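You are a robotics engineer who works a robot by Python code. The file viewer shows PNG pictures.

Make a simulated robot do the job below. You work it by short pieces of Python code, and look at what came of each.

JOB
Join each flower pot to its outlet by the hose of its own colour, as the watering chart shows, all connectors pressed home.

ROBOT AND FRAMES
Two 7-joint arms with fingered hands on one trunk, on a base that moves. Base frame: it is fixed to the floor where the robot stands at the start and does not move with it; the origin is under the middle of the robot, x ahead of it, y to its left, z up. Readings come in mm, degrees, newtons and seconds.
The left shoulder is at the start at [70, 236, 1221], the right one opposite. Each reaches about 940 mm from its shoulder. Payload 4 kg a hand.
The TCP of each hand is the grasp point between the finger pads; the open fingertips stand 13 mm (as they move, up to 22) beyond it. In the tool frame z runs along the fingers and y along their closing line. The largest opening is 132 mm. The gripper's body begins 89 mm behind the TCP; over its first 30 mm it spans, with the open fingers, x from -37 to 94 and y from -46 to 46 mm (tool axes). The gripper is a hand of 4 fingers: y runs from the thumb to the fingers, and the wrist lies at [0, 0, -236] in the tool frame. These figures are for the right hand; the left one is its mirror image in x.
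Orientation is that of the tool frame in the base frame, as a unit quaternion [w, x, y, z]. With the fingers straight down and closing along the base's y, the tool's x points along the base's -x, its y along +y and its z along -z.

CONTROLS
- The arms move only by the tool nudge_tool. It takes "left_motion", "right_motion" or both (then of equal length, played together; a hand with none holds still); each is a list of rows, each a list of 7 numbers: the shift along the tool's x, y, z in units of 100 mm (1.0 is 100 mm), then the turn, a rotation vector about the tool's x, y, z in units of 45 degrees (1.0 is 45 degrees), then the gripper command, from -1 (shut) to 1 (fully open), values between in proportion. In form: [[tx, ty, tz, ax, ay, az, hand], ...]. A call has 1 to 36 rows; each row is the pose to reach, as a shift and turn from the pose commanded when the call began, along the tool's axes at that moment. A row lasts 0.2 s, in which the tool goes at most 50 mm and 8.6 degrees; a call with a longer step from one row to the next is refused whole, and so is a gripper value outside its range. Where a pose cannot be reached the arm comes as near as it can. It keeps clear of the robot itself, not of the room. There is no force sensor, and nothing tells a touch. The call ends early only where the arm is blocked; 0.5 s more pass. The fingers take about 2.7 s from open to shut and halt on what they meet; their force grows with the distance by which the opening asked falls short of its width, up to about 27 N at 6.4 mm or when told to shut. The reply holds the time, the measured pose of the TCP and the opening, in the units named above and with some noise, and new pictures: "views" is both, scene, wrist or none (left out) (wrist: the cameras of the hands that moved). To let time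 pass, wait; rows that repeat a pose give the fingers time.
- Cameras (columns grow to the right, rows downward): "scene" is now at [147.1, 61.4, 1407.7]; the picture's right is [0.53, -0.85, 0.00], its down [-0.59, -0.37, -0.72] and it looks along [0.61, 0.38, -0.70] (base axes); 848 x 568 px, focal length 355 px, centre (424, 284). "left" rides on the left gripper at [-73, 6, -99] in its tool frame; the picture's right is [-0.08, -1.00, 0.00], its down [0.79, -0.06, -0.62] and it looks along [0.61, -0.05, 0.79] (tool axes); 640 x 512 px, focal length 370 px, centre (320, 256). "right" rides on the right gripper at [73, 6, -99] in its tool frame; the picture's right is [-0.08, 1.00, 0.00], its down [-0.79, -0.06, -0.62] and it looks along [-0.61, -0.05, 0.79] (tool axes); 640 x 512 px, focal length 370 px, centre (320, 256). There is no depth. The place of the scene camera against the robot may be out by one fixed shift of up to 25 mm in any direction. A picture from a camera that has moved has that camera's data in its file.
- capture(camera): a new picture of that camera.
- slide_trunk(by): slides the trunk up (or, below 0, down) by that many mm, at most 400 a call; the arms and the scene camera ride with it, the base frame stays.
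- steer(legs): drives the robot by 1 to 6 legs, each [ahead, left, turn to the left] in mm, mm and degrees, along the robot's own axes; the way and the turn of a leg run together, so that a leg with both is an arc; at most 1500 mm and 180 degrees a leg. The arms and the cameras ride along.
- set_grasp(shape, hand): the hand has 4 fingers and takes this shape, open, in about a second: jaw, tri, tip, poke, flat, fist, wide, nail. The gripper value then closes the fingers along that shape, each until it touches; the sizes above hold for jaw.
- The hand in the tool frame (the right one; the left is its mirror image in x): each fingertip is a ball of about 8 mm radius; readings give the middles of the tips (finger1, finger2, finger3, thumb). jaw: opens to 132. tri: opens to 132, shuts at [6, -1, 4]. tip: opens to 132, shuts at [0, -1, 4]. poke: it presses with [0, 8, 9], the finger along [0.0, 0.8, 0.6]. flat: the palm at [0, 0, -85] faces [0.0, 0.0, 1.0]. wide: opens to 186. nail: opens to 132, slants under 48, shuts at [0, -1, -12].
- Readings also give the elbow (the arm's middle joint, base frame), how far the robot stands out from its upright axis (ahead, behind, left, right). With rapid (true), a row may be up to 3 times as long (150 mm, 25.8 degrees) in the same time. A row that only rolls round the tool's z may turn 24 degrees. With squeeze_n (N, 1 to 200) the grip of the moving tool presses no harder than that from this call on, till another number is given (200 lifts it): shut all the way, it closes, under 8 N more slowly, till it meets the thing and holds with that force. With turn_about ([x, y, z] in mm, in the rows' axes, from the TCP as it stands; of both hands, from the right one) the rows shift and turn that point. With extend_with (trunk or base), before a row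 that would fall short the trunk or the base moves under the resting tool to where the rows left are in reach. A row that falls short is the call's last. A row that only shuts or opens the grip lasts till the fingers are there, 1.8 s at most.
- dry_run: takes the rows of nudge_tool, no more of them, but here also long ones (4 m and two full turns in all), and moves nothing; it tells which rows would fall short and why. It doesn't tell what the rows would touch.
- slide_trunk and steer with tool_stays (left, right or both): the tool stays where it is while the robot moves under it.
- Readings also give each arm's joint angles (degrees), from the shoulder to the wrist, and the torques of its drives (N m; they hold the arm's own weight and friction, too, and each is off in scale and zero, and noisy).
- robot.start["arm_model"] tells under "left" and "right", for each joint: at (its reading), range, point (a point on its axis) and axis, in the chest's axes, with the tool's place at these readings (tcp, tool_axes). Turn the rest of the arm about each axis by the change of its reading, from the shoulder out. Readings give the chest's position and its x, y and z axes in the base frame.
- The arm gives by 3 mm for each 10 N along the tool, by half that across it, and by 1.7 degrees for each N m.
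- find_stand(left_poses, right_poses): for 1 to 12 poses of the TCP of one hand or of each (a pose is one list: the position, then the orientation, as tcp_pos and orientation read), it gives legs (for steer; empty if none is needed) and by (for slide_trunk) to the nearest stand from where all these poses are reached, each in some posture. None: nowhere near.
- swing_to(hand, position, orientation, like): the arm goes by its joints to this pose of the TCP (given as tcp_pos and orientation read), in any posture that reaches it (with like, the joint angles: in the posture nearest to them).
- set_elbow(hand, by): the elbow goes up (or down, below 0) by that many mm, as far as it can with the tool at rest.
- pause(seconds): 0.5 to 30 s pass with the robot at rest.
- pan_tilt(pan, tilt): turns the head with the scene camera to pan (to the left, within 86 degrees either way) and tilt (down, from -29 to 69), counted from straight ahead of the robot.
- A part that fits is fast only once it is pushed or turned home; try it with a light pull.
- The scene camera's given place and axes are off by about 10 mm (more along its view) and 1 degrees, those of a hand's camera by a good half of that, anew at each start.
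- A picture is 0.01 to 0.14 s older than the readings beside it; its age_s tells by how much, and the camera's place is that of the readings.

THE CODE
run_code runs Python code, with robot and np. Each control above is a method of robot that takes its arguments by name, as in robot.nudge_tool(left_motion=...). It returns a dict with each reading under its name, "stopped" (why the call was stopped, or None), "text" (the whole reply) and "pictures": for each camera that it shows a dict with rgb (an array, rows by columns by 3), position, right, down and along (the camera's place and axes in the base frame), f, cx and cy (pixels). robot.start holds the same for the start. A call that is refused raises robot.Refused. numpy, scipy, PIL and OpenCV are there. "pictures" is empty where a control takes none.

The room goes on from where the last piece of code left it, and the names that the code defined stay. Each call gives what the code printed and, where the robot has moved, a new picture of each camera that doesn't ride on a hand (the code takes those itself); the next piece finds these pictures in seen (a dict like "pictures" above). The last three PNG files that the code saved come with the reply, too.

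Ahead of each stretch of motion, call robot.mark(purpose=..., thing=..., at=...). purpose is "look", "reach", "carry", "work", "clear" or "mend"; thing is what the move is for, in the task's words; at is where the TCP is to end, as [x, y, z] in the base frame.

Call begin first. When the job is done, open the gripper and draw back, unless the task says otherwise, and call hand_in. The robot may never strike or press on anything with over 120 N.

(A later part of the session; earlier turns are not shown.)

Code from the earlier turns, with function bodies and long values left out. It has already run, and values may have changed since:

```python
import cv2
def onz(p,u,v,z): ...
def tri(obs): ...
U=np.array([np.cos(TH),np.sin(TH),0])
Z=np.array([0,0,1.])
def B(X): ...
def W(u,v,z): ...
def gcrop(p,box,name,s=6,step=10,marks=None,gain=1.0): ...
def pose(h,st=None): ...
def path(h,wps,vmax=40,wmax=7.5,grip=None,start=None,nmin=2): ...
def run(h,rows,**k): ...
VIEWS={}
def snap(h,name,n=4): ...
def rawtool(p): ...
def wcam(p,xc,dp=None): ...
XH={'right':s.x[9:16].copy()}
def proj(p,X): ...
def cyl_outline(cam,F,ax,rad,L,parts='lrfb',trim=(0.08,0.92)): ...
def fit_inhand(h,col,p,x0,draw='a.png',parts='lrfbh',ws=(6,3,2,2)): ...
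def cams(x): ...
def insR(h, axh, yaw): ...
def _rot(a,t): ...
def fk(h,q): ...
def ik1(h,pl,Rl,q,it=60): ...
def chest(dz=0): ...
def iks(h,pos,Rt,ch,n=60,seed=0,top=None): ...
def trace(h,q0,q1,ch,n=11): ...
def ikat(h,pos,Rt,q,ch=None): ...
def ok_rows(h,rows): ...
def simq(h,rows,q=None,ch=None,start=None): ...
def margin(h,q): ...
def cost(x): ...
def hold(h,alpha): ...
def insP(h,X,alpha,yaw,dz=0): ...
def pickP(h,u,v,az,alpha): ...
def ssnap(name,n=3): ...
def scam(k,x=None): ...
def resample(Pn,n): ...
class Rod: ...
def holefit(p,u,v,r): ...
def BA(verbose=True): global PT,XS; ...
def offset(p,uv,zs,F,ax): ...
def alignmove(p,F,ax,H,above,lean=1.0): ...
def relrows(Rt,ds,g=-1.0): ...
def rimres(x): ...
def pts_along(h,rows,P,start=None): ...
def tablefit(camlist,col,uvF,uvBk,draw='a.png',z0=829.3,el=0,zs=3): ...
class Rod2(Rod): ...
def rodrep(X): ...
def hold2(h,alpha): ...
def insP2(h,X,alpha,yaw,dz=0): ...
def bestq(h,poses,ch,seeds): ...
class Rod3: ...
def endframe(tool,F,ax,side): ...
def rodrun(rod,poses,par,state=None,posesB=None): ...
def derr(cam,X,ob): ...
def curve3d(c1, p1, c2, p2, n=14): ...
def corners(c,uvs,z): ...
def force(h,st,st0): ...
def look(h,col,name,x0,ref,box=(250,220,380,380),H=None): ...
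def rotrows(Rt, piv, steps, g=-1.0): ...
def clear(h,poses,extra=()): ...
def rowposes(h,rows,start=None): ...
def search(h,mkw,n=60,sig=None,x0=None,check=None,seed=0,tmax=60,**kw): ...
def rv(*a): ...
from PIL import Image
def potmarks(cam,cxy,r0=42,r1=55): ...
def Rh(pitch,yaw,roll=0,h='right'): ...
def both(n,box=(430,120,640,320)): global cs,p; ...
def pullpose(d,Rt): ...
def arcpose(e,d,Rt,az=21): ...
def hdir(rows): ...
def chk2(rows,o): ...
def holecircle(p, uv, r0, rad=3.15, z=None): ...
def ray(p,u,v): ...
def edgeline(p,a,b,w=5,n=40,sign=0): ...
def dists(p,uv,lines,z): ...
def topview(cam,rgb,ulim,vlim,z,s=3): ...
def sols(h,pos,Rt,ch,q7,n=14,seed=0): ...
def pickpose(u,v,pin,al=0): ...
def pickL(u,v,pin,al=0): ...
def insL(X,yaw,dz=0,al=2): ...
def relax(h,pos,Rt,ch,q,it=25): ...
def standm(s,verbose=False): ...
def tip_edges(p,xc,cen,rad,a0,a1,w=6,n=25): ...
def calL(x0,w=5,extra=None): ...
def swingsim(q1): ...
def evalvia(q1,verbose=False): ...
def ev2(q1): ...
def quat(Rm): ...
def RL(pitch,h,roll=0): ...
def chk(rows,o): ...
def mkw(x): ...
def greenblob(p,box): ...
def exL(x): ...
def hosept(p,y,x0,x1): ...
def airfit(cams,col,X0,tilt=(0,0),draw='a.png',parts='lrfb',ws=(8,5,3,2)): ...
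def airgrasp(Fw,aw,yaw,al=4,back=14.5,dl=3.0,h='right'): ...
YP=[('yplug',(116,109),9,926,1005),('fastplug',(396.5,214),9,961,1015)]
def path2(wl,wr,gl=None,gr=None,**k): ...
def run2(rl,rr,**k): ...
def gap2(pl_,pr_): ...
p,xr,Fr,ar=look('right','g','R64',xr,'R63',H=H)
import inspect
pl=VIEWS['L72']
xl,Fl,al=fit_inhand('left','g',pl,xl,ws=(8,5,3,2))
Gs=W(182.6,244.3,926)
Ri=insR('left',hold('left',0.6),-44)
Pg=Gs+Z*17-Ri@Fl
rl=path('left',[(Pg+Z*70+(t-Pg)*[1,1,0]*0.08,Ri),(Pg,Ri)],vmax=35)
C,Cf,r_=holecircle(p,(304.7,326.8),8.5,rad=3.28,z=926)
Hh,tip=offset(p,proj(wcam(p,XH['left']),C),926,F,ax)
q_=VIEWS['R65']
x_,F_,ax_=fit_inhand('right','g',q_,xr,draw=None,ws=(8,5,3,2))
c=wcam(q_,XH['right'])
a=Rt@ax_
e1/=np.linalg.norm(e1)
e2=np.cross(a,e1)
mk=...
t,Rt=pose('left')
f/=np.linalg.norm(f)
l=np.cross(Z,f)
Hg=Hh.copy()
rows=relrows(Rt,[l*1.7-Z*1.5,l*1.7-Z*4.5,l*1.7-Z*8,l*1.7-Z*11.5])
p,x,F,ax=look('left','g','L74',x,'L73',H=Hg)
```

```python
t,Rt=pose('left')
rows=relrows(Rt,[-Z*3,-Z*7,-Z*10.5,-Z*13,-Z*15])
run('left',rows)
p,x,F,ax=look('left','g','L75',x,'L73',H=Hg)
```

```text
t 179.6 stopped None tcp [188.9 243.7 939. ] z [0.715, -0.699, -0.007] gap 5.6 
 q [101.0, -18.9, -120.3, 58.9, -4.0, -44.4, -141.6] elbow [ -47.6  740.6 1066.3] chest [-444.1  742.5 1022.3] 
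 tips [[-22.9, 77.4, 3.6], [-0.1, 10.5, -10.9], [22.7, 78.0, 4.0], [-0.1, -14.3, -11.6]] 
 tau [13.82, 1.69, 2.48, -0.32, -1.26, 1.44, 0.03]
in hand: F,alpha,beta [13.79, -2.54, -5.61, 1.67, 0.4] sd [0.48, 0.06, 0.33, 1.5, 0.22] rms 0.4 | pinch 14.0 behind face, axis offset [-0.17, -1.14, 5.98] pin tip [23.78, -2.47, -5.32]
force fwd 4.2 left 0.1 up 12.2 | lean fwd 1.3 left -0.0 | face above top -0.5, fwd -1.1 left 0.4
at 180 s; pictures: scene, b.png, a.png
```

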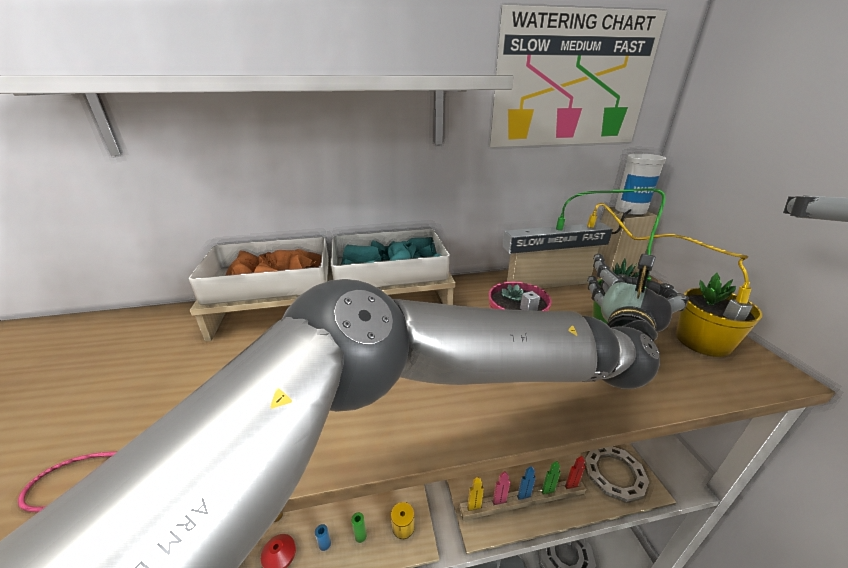

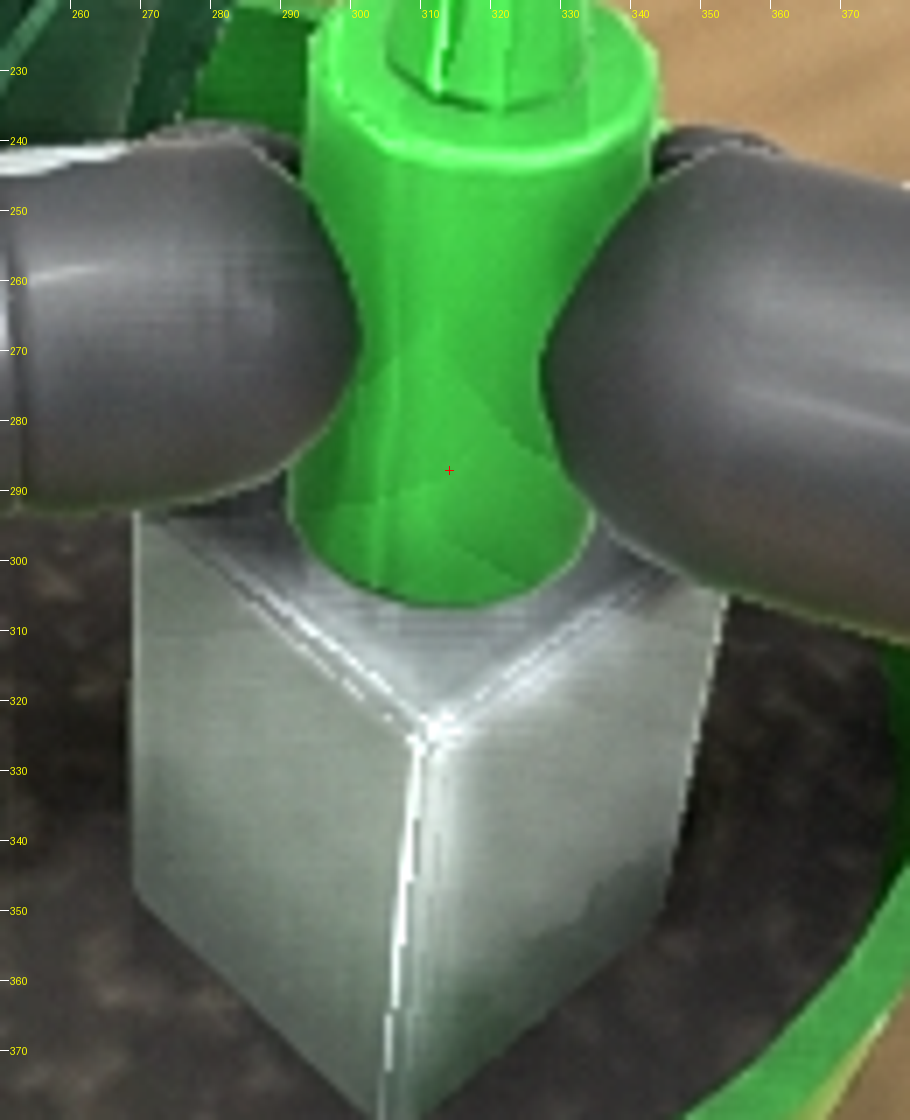

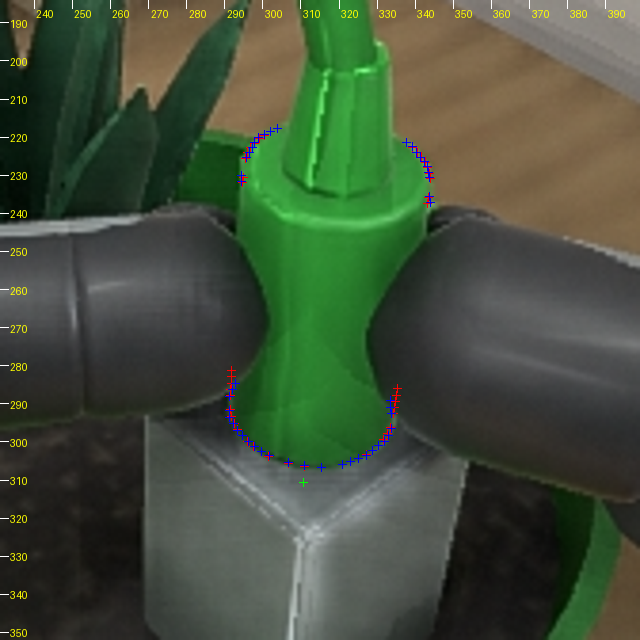

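```python
def shiftpx(n0,n1,boxes):
    a=VIEWS[n0]['rgb'].astype(np.float32).mean(2); b=VIEWS[n1]['rgb'].astype(np.float32).mean(2)
    for box in boxes:
        A_=a[box[1]:box[3],box[0]:box[2]]; B_=b[box[1]:box[3],box[0]:box[2]]
        Wm=np.eye(2,3,dtype=np.float32); cc,Wm=cv2.findTransformECC(A_,B_,Wm,cv2.MOTION_TRANSLATION); print(box,round(cc,3),np.round(Wm[:,2],2).tolist())
t,Rt=pose('left')
run('left',relrows(Rt,[-Z*1.3,-Z*2.5]))
p,x,F,ax=look('left','g','L76',x,'L73',H=Hg)
shiftpx('L75','L76',[(295,313,330,340),(296,296,330,312)])
```

```text
t 180.1 stopped None tcp [189.3 243.7 938.8] z [0.718, -0.696, -0.003] gap 5.6 
 q [100.9, -19.0, -120.4, 58.8, -3.9, -44.5, -141.6] elbow [ -45.1  739.3 1068.3] chest [-444.3  742.7 1022.3] 
 tips [[-22.9, 77.4, 3.6], [-0.1, 10.5, -10.9], [22.7, 78.0, 4.0], [0.2, -15.7, -11.7]] 
 tau [11.13, 1.22, 1.59, 1.12, -1.72, 1.8, 0.0]
in hand: F,alpha,beta [12.68, -2.58, -5.66, 2.07, 0.49] sd [0.42, 0.06, 0.29, 1.33, 0.21] rms 0.38 | pinch 12.9 behind face, axis offset [-0.2, -1.19, 5.87] pin tip [22.68, -2.49, -5.3]
force fwd 7.1 left -0.0 up 14.9 | lean fwd 1.9 left 0.1 | face above top 0.2, fwd -0.9 left 1.1
(295, 313, 330, 340) 0.949 [-0.1899999976158142, -1.8200000524520874]
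(296, 296, 330, 312) 0.944 [-0.009999999776482582, -2.490000009536743]
at 180 s; pictures: scene, b.png, a.png
```

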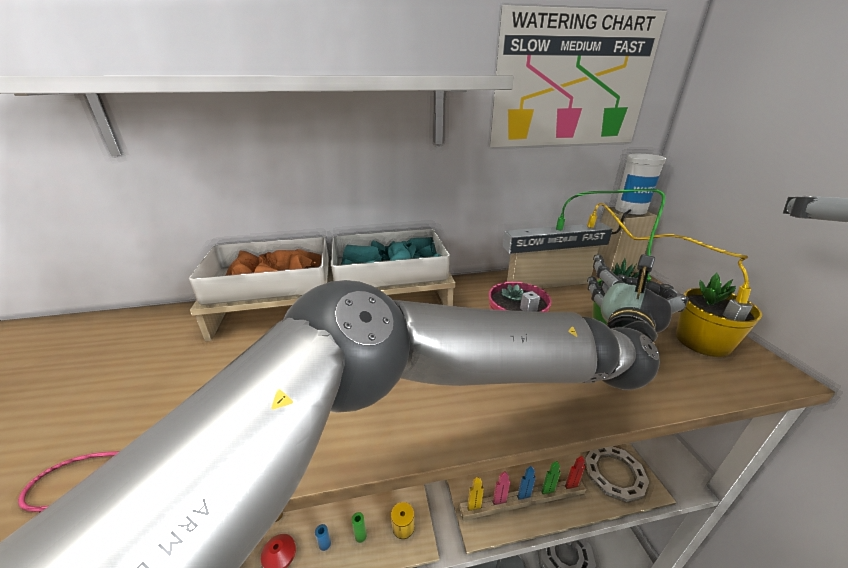

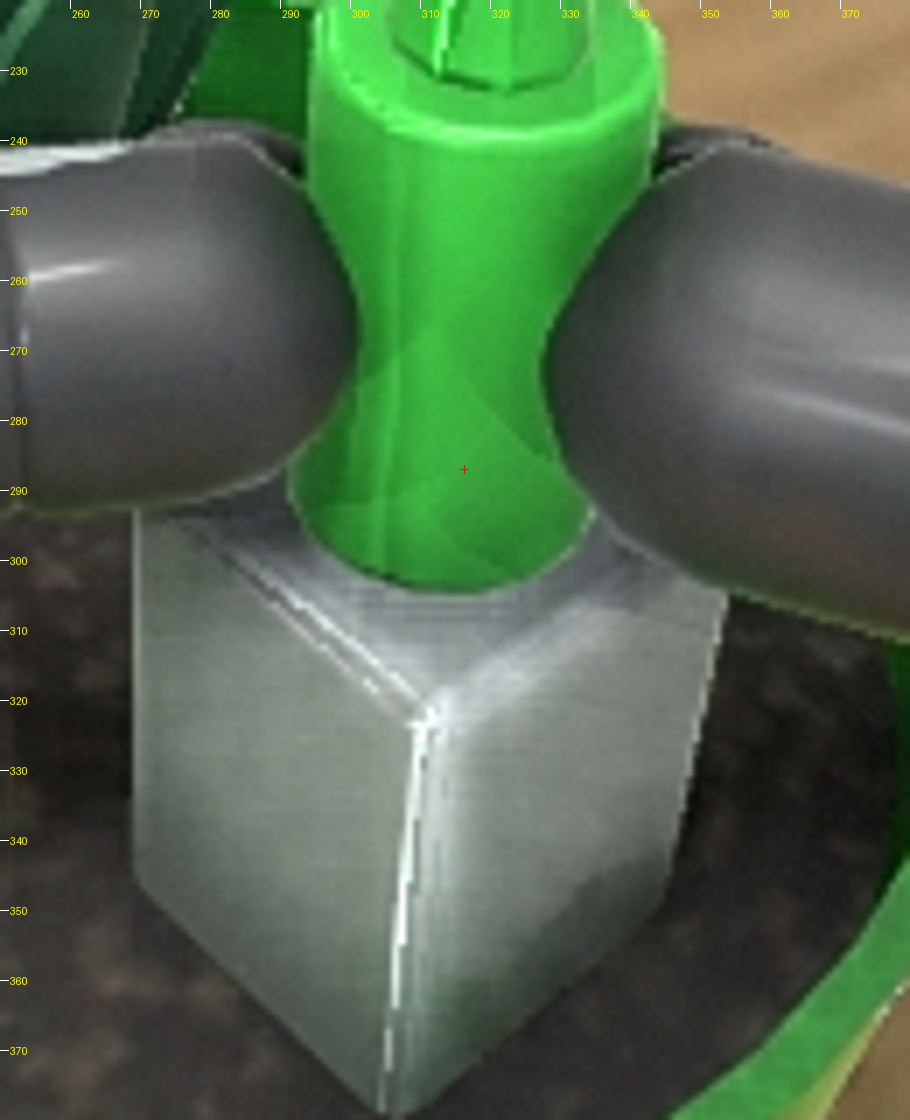

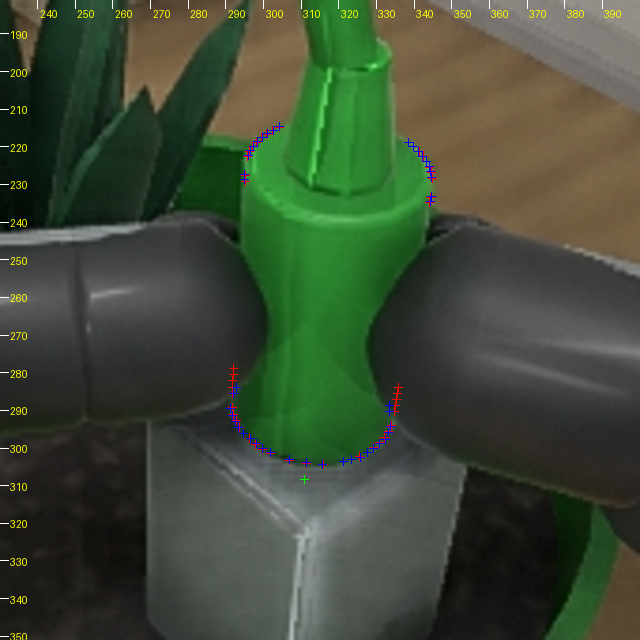

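```python
t,Rt=pose('left')
run('left',relrows(Rt,[Z*4,Z*8.5,Z*12,Z*14]))
p,x,F,ax=look('left','g','L77',x,'L73',H=Hg)
shiftpx('L76','L77',[(295,313,330,340),(296,296,330,312)])
```

```text
t 181.5 stopped None tcp [188.7 242.1 941.4] z [0.715, -0.699, -0.014] gap 5.6 
 q [101.7, -18.6, -119.7, 59.6, -5.0, -44.3, -141.5] elbow [ -43.9  743.9 1070.7] chest [-442.1  740.9 1022.3] 
 tips [[-22.9, 77.4, 3.6], [0.0, 9.5, -9.7], [22.7, 78.0, 4.0], [0.0, -14.4, -11.8]] 
 tau [27.18, 4.48, 8.67, -5.69, 2.62, -1.18, 0.06]
in hand: F,alpha,beta [13.88, -2.49, -5.51, 0.84, 0.51] sd [0.48, 0.05, 0.32, 1.56, 0.22] rms 0.39 | pinch 14.0 behind face, axis offset [-0.08, -1.11, 6.29] pin tip [23.88, -2.4, -5.36]
force fwd 3.5 left 0.9 up -7.1 | lean fwd 0.1 left 0.4 | face above top 1.6, fwd -0.0 left -0.1
(295, 313, 330, 340) 0.934 [0.5299999713897705, 5.679999828338623]
(296, 296, 330, 312) 0.825 [-2.4800000190734863, 1.909999966621399]
at 181 s; pictures: scene, b.png, a.png
```

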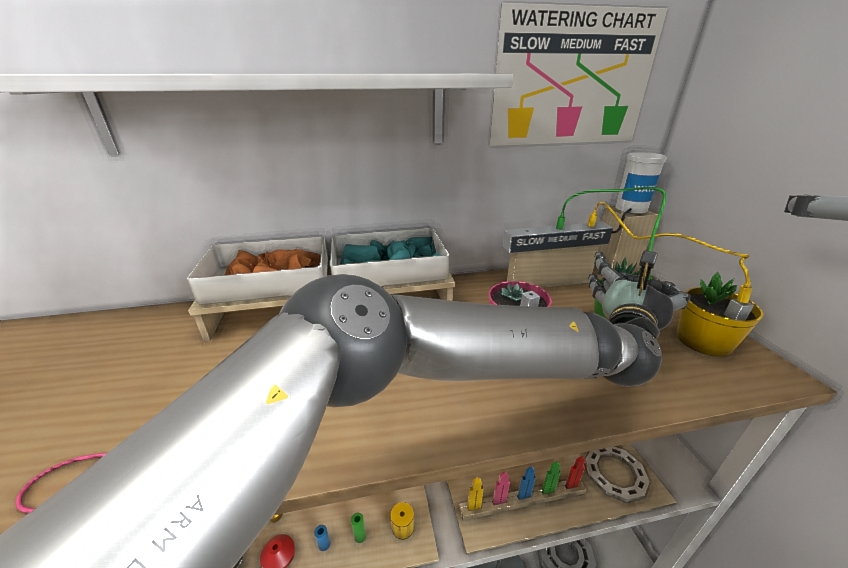

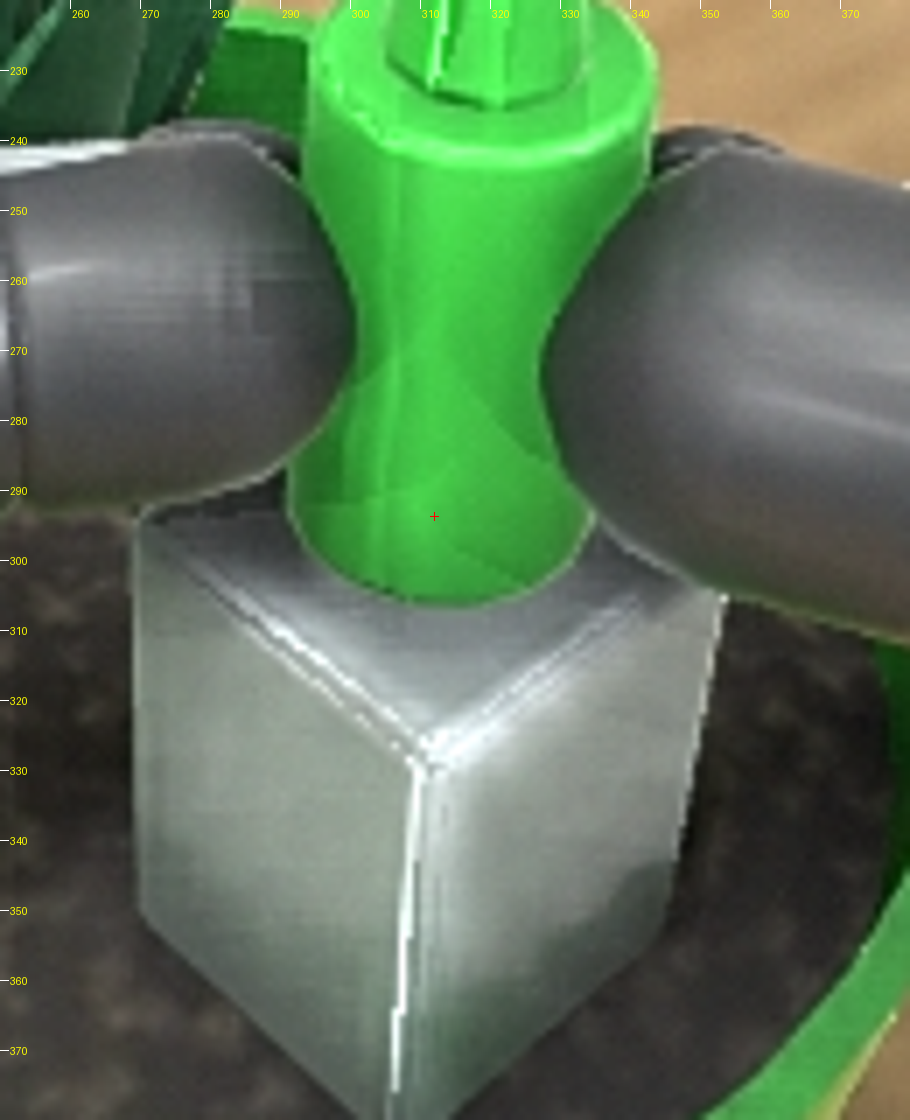

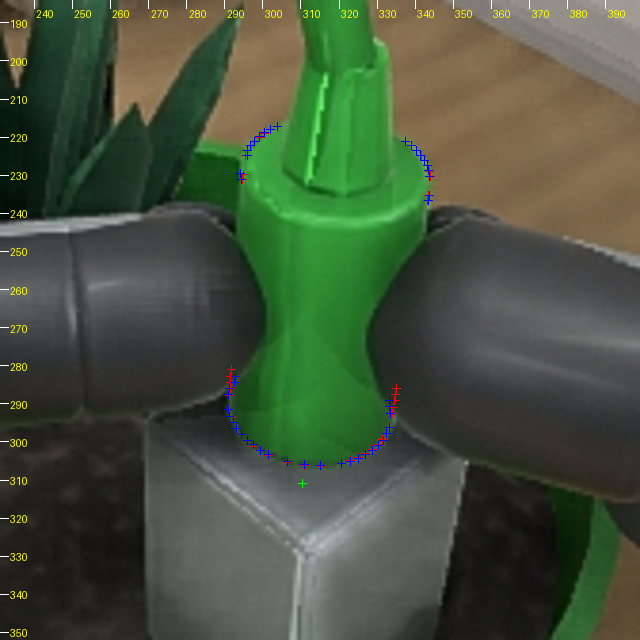

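```python
ims=[gcrop(VIEWS[n],(260,280,360,380),None,4.5,gain=1.4) for n in ['L73','L74','L76','L77']]
im=Image.new('RGB',(900,900))
for i,q_ in enumerate(ims): im.paste(q_,((i%2)*450,(i//2)*450))
im.save('a.png')
gcrop(VIEWS['R71'],(440,110,600,240),'b.png',6,gain=1.5)
```

```text
at 181 s; pictures: a.png, b.png
```

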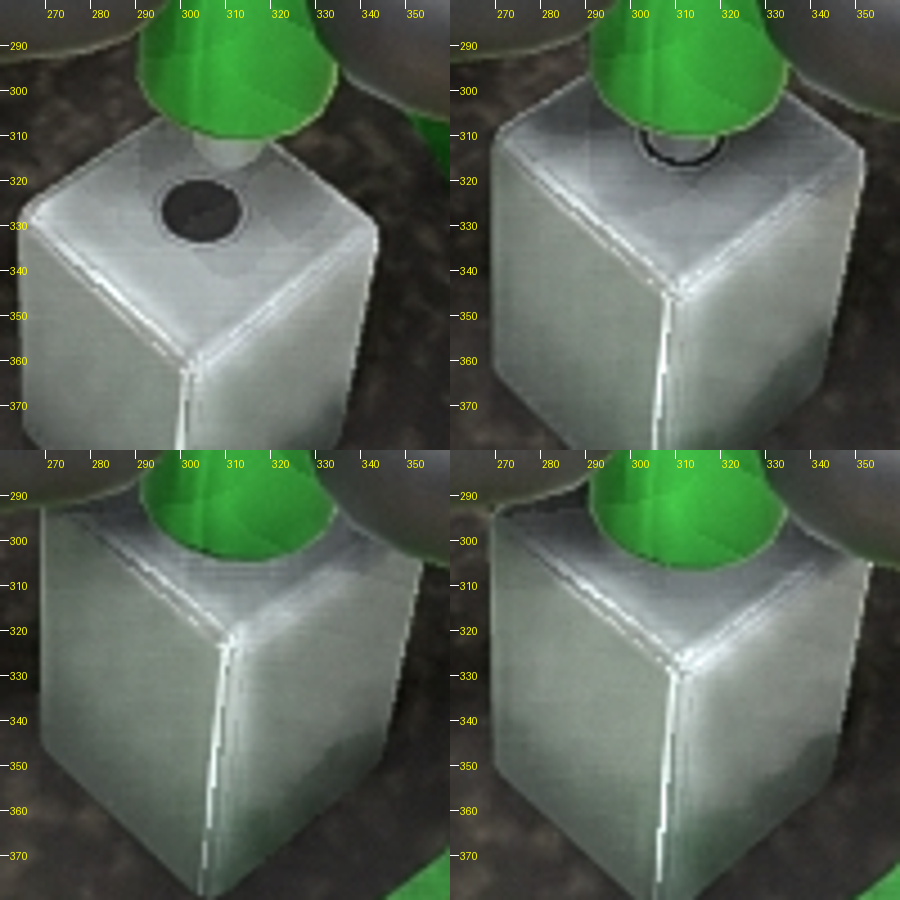

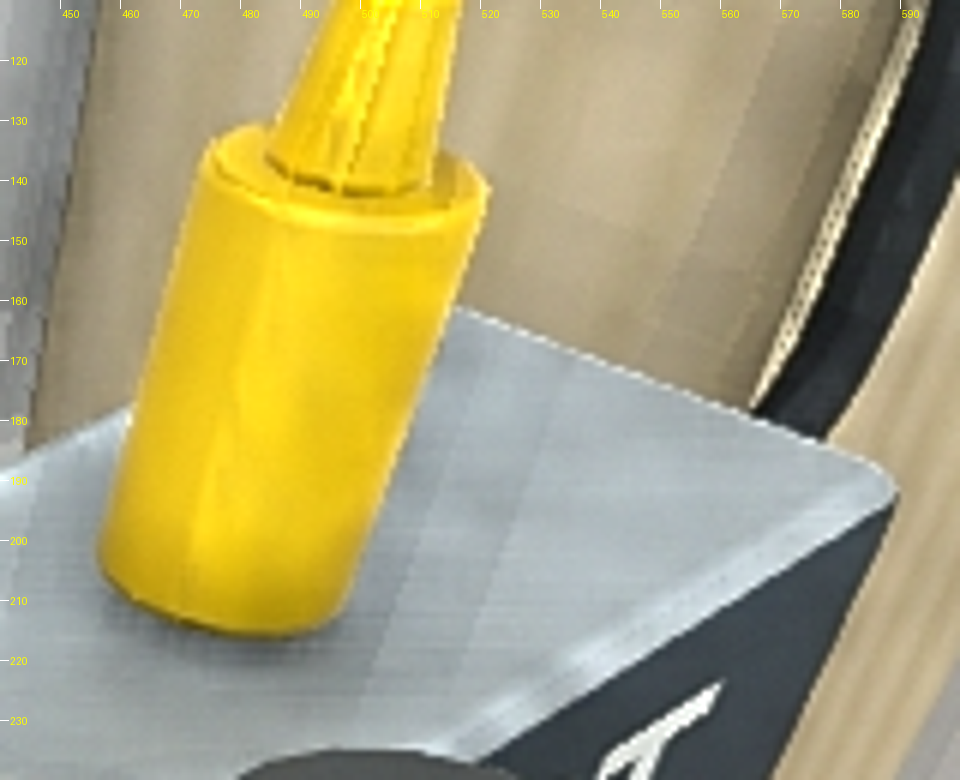

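```python
def gapest(n,corner,rim,d0=None):
    q_=VIEWS[n]; c=wcam(q_,XH['left']); t,Rt=q_['tool']; f=Rt[:,2]*[1,1,0]; f/=np.linalg.norm(f)
    A=onz(c,*corner,926); Bq=onz(c,*rim,926); d=(Bq-A)@f; ry=Bq-c['position']; el=np.arctan2(-ry[2],np.linalg.norm(ry[:2]))
    return d,np.degrees(el)
d0,_=gapest('L73',(302.7,361.7),(304.7,326.8)); print('corner to hole',d0)
for n,co,ri in [('L74',(309.8,345.3),(312.5,310.3)),('L75',(311,324.7),(313,306.7)),('L76',(310.7,322.5),(313,304.5)),('L77',(310.7,328.5),(313,306.5))]:
    d,el=gapest(n,co,ri); print(n,round(d,2),round(el,1),'gap',round((d+7.15-d0)*np.tan(np.radians(el)),2))
```

```text
corner to hole 14.79187952636641
L74 14.91 47.3 gap 7.88
L75 7.43 46.4 gap -0.22
L76 7.51 45.9 gap -0.14
L77 9.16 46.8 gap 1.62
at 181 s; pictures: none, as the robot has not moved
```

```python
t,Rt=pose('left')
robot.mark(purpose='work',thing='green hose connector pressed home again in the green pot socket',at=[float(v) for v in t-Z*3])
run('left',relrows(Rt,[-Z*2,-Z*3.5]))
p,x,F,ax=look('left','g','L78',x,'L73',H=Hg)
gcrop(p,(280,280,345,345),'a.png',14,gain=1.3)
```

```text
t 182.3 stopped None tcp [186.9 242.1 941.1] z [0.715, -0.699, -0.008] gap 5.6 
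 q [101.6, -18.7, -119.9, 59.6, -4.6, -44.5, -141.4] elbow [ -46.4  740.7 1069.6] chest [-443.   742.1 1021.7] 
 tips [[-22.9, 77.4, 3.6], [0.0, 9.5, -9.7], [22.7, 78.0, 4.0], [0.7, -16.8, -12.1]] 
 tau [20.89, 4.26, 5.68, -4.59, 0.54, -0.32, 0.02]
in hand: F,alpha,beta [13.48, -2.75, -5.79, 1.33, -0.06] sd [0.41, 0.05, 0.28, 1.3, 0.21] rms 0.34 | pinch 13.6 behind face, axis offset [-0.14, -1.24, 5.89] pin tip [23.48, -2.76, -5.56]
force fwd 1.9 left -1.2 up 1.8 | lean fwd 0.9 left -0.3 | face above top 2.2, fwd -2.2 left -1.4
at 182 s; pictures: scene, b.png, a.png
```

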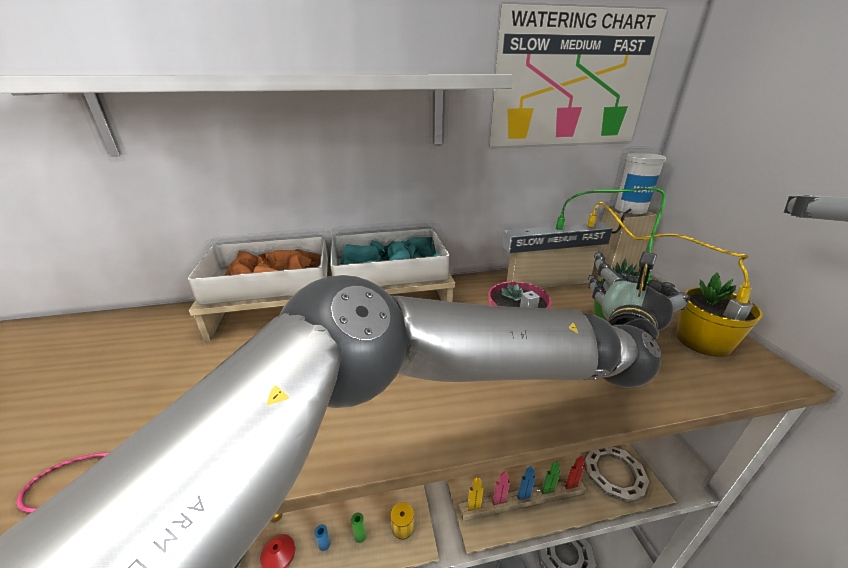

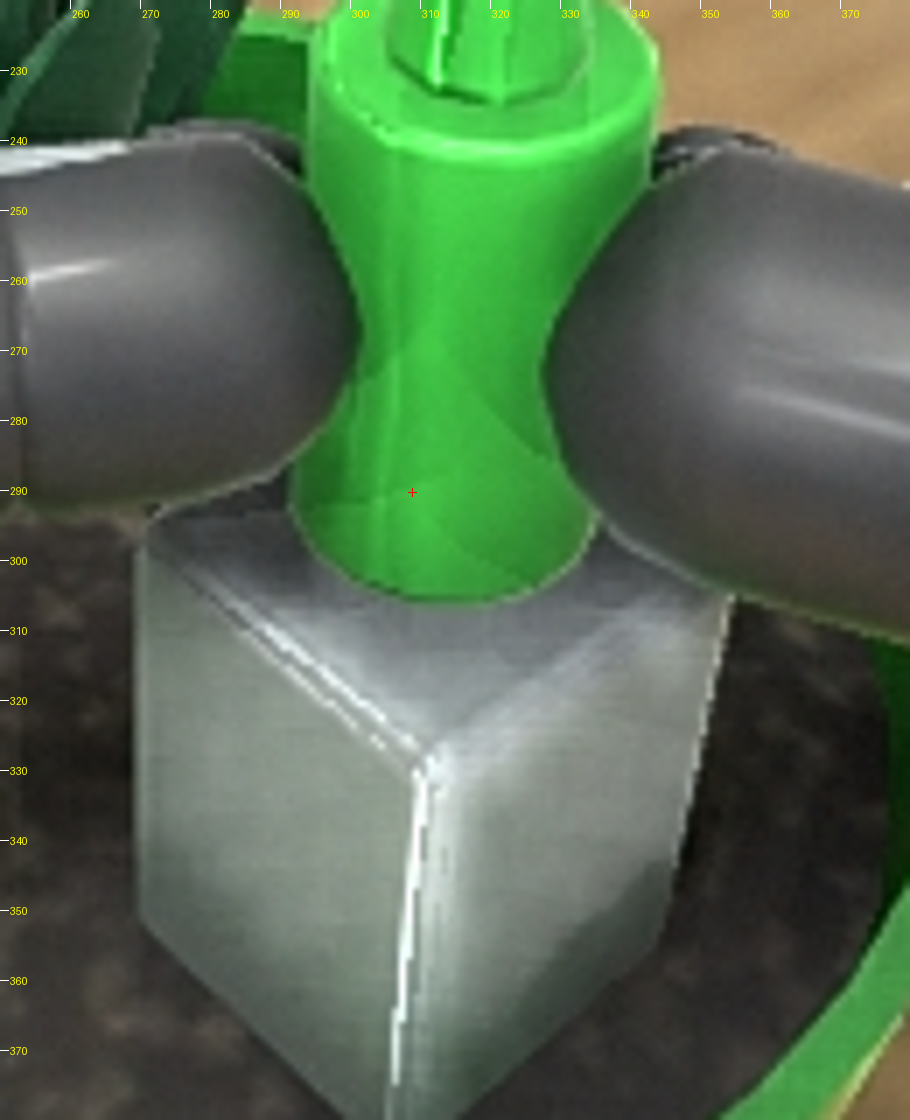

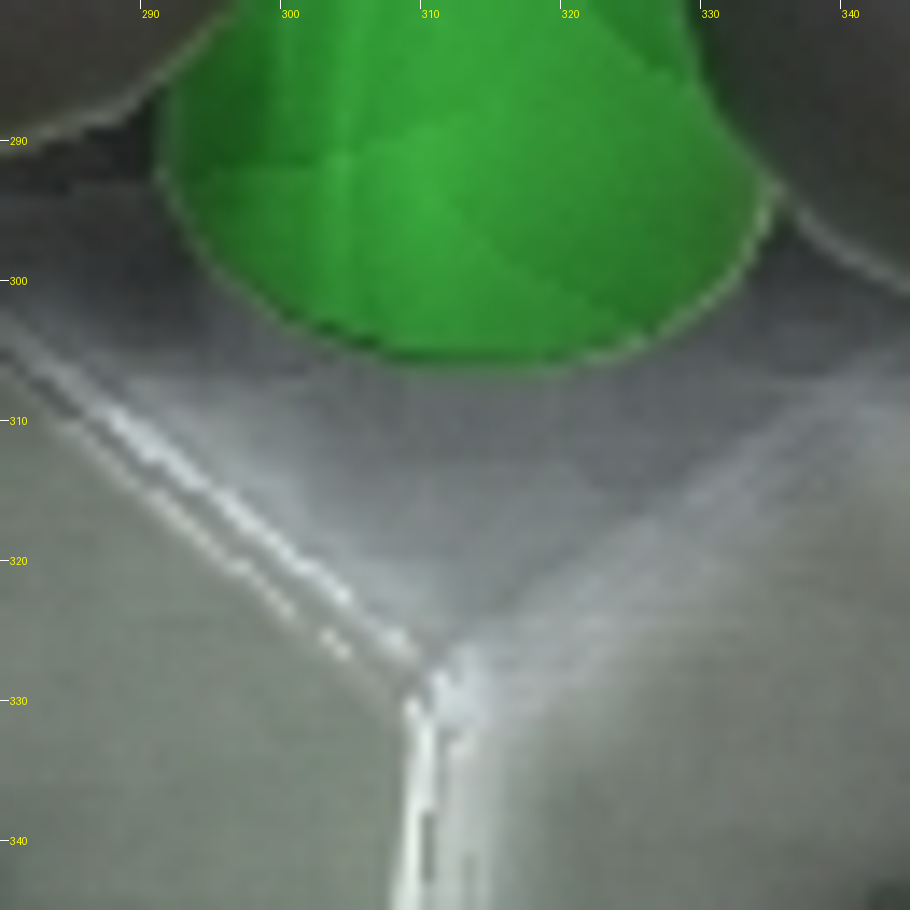

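```python
t,Rt=pose('left')
robot.mark(purpose='mend',thing='green hose connector loosened by the pull: lift it clear of the green pot socket',at=[float(v) for v in t+Z*11])
run('left',relrows(Rt,[Z*3.5,Z*7.5]))
p,x,F,ax=look('left','g','L79',x,'L73',H=Hg)
gcrop(p,(270,270,360,360),'c.png',10,gain=1.3)
```

```text
t 183.2 stopped None tcp [191.  242.5 945.7] z [0.717, -0.697, -0.013] gap 5.7 
 q [102.0, -18.4, -119.4, 59.7, -5.3, -44.1, -141.4] elbow [ -46.5  742.1 1075.3] chest [-442.4  742.  1022.1] 
 tips [[-22.9, 77.4, 3.6], [0.0, 9.5, -9.7], [22.7, 78.0, 4.0], [0.7, -16.8, -12.1]] 
 tau [27.02, 3.65, 8.15, -5.45, 2.78, -1.24, 0.03]
in hand: F,alpha,beta [13.85, -2.57, -5.54, 1.08, 0.31] sd [0.43, 0.06, 0.29, 1.38, 0.2] rms 0.4 | pinch 14.0 behind face, axis offset [-0.11, -1.14, 6.2] pin tip [23.85, -2.51, -5.35]
force fwd 5.2 left 1.0 up -7.4 | lean fwd 0.3 left 0.2 | face above top 5.7, fwd 0.9 left 2.2
at 183 s; pictures: scene, b.png, a.png, c.png
```

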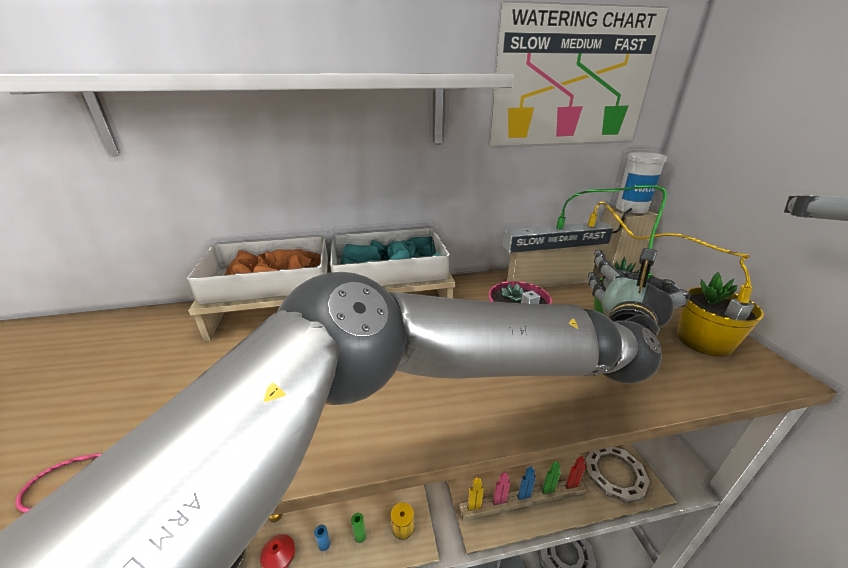

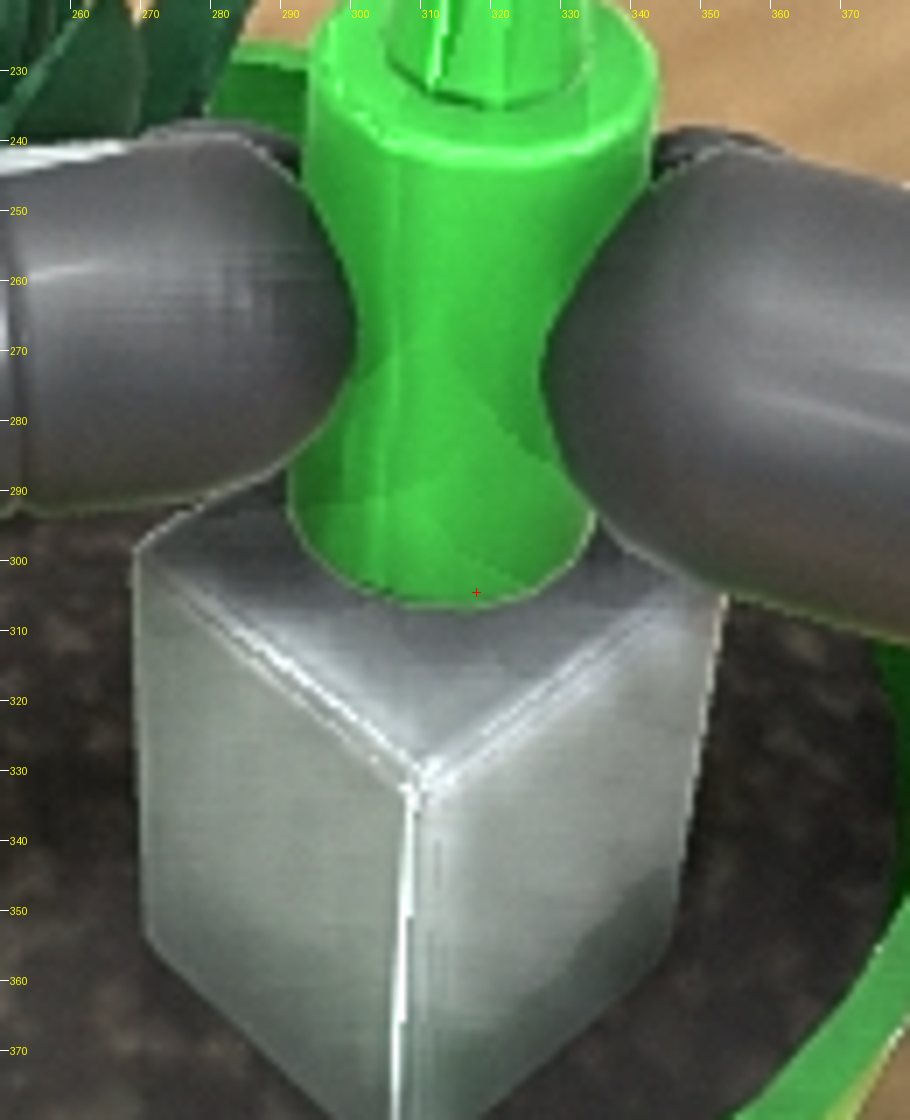

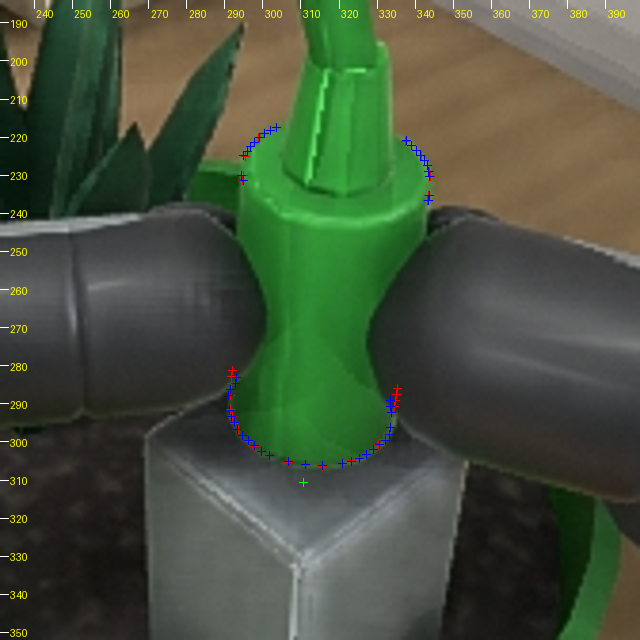

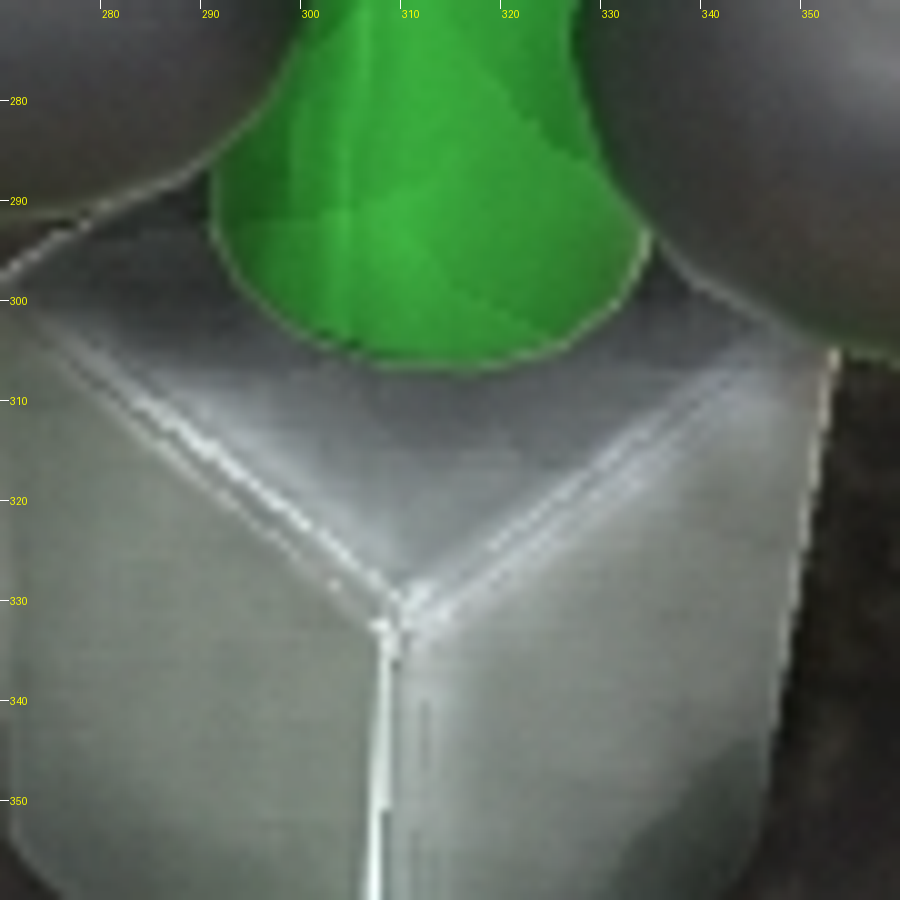

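```python
t,Rt=pose('left')
robot.mark(purpose='work',thing='green hose connector pressed home again in the green pot socket',at=[float(v) for v in t-Z*7])
run('left',relrows(Rt,[-Z*3.5,-Z*7.5,-Z*10.5]))
p,x,F,ax=look('left','g','L80',x,'L73',H=Hg)
gcrop(p,(270,270,360,360),'c.png',10,gain=1.3)
```

```text
t 184.0 stopped None tcp [188.7 242.  943. ] z [0.718, -0.696, -0.004] gap 5.7 
 q [101.5, -18.9, -120.0, 59.1, -4.5, -44.3, -141.3] elbow [ -47.5  740.8 1070.6] chest [-444.1  742.5 1021.9] 
 tips [[-22.9, 77.4, 3.6], [0.0, 9.5, -9.7], [22.7, 78.0, 4.0], [0.7, -16.8, -12.1]] 
 tau [17.17, 3.39, 3.31, -2.5, -0.36, 0.61, 0.0]
in hand: F,alpha,beta [13.37, -2.7, -6.21, -1.8, 0.13] sd [0.34, 0.06, 0.22, 1.34, 0.2] rms 0.36 | pinch 13.2 behind face, axis offset [0.2, -1.23, 6.2] pin tip [23.37, -2.68, -6.53]
force fwd 1.9 left -0.6 up 7.4 | lean fwd -2.1 left -0.2 | face above top 3.0, fwd -1.4 left -0.5
at 184 s; pictures: scene, b.png, a.png, c.png
```

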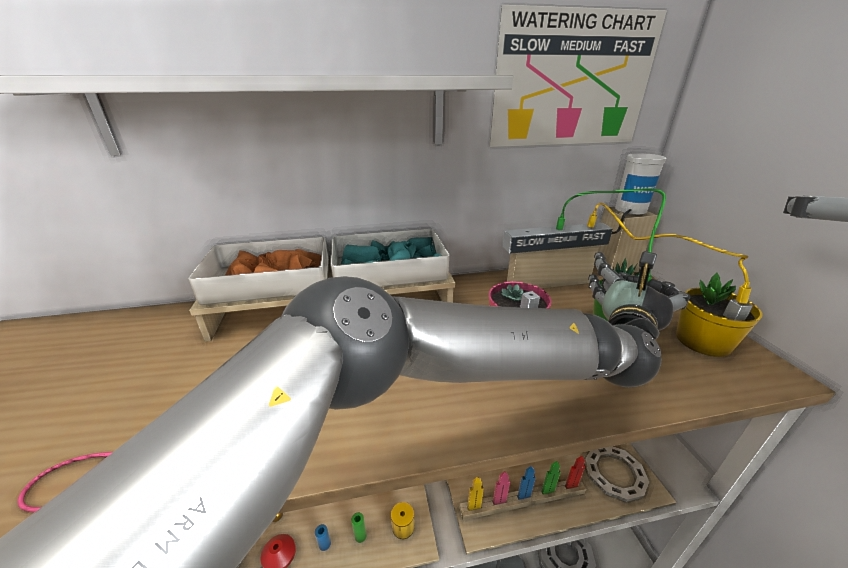

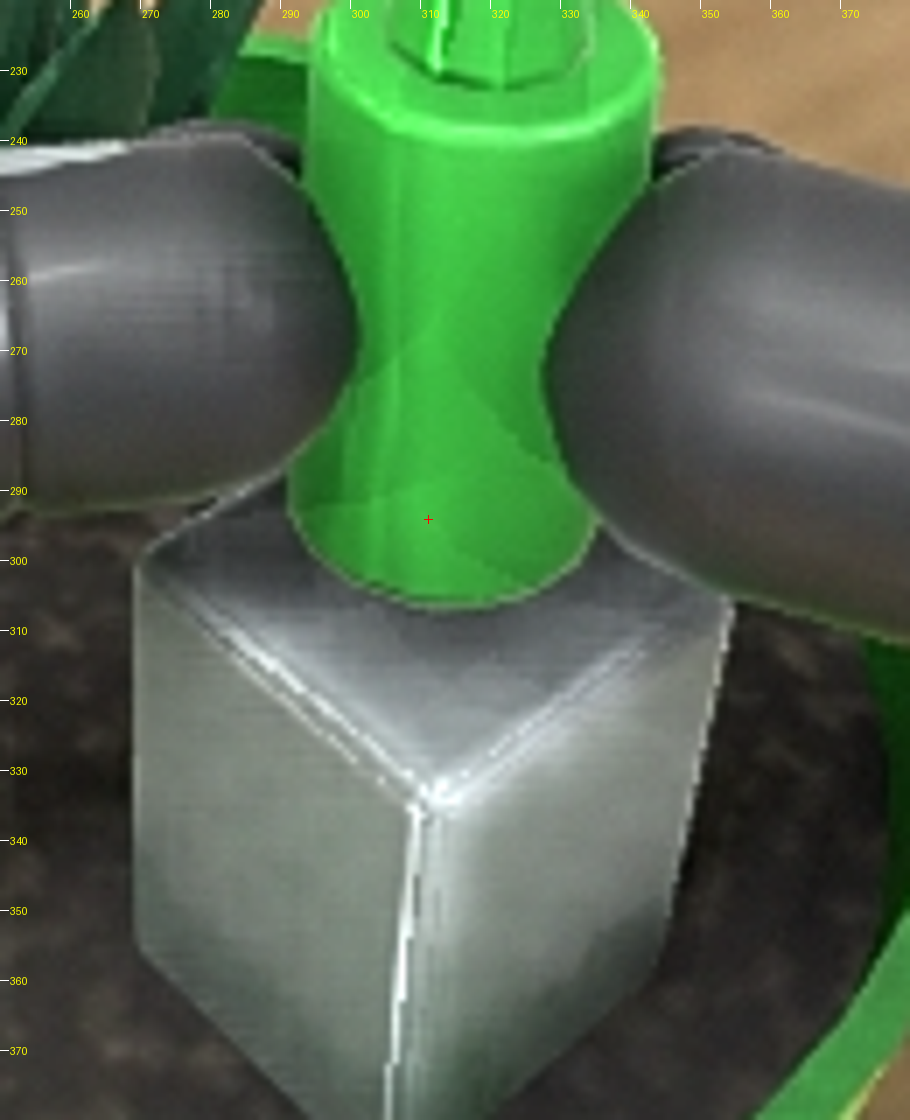

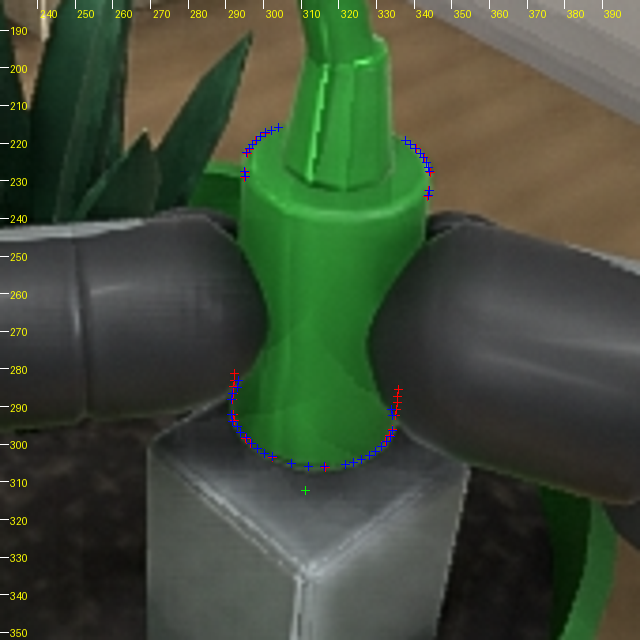

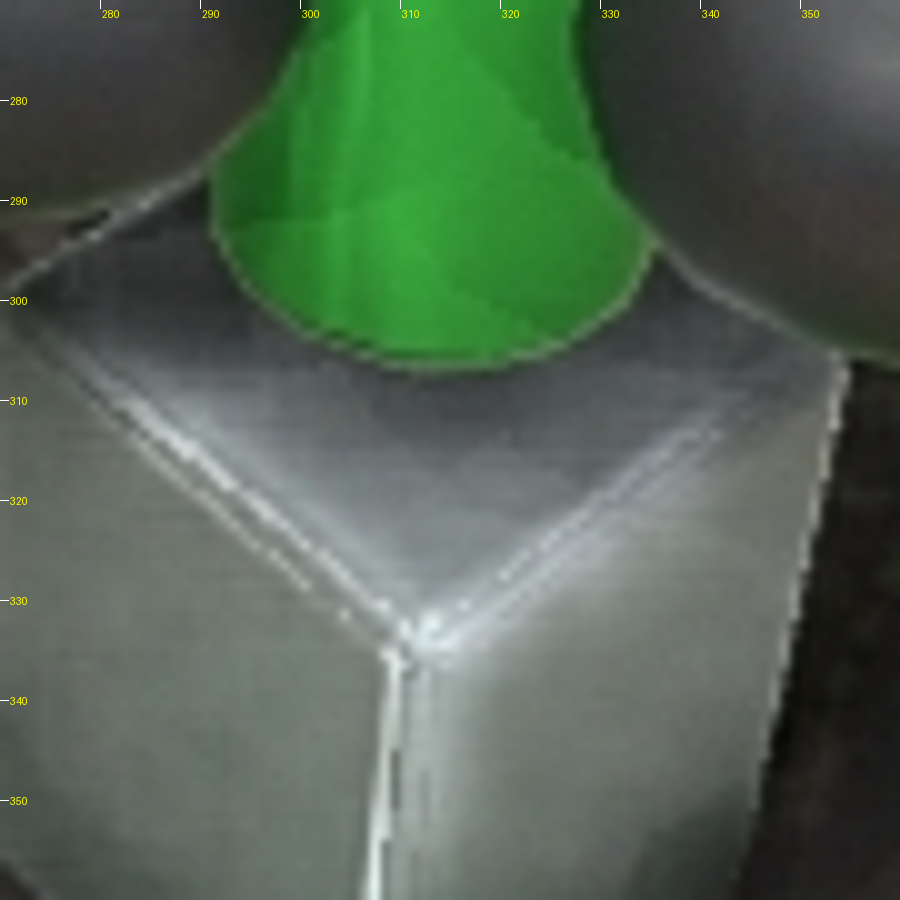

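```python
t,Rt=pose('left')
run('left',relrows(Rt,[-Z*3,-Z*6,-Z*8.5]))
p,x,F,ax=look('left','g','L81',x,'L73',H=Hg)
gcrop(p,(270,270,360,360),'c.png',10,gain=1.3)
```

```text
t 184.8 stopped None tcp [189.2 242.7 937.5] z [0.718, -0.696, -0.003] gap 5.6 
 q [101.0, -19.2, -120.7, 58.7, -3.9, -44.6, -141.2] elbow [ -45.8  738.1 1065.8] chest [-444.2  743.8 1021.7] 
 tips [[-22.9, 77.4, 3.6], [0.0, 9.5, -9.7], [22.7, 78.0, 4.0], [0.7, -16.8, -12.1]] 
 tau [13.45, 2.99, 1.7, -1.11, -1.41, 1.14, 0.03]
in hand: F,alpha,beta [12.35, -2.6, -6.25, 1.47, 0.2] sd [0.37, 0.06, 0.26, 1.21, 0.2] rms 0.31 | pinch 12.5 behind face, axis offset [-0.14, -1.14, 5.43] pin tip [22.35, -2.57, -6.0]
force fwd 3.6 left -1.5 up 12.2 | lean fwd 1.3 left -0.2 | face above top -0.5, fwd -1.4 left 0.6
at 185 s; pictures: scene, b.png, a.png, c.png
```

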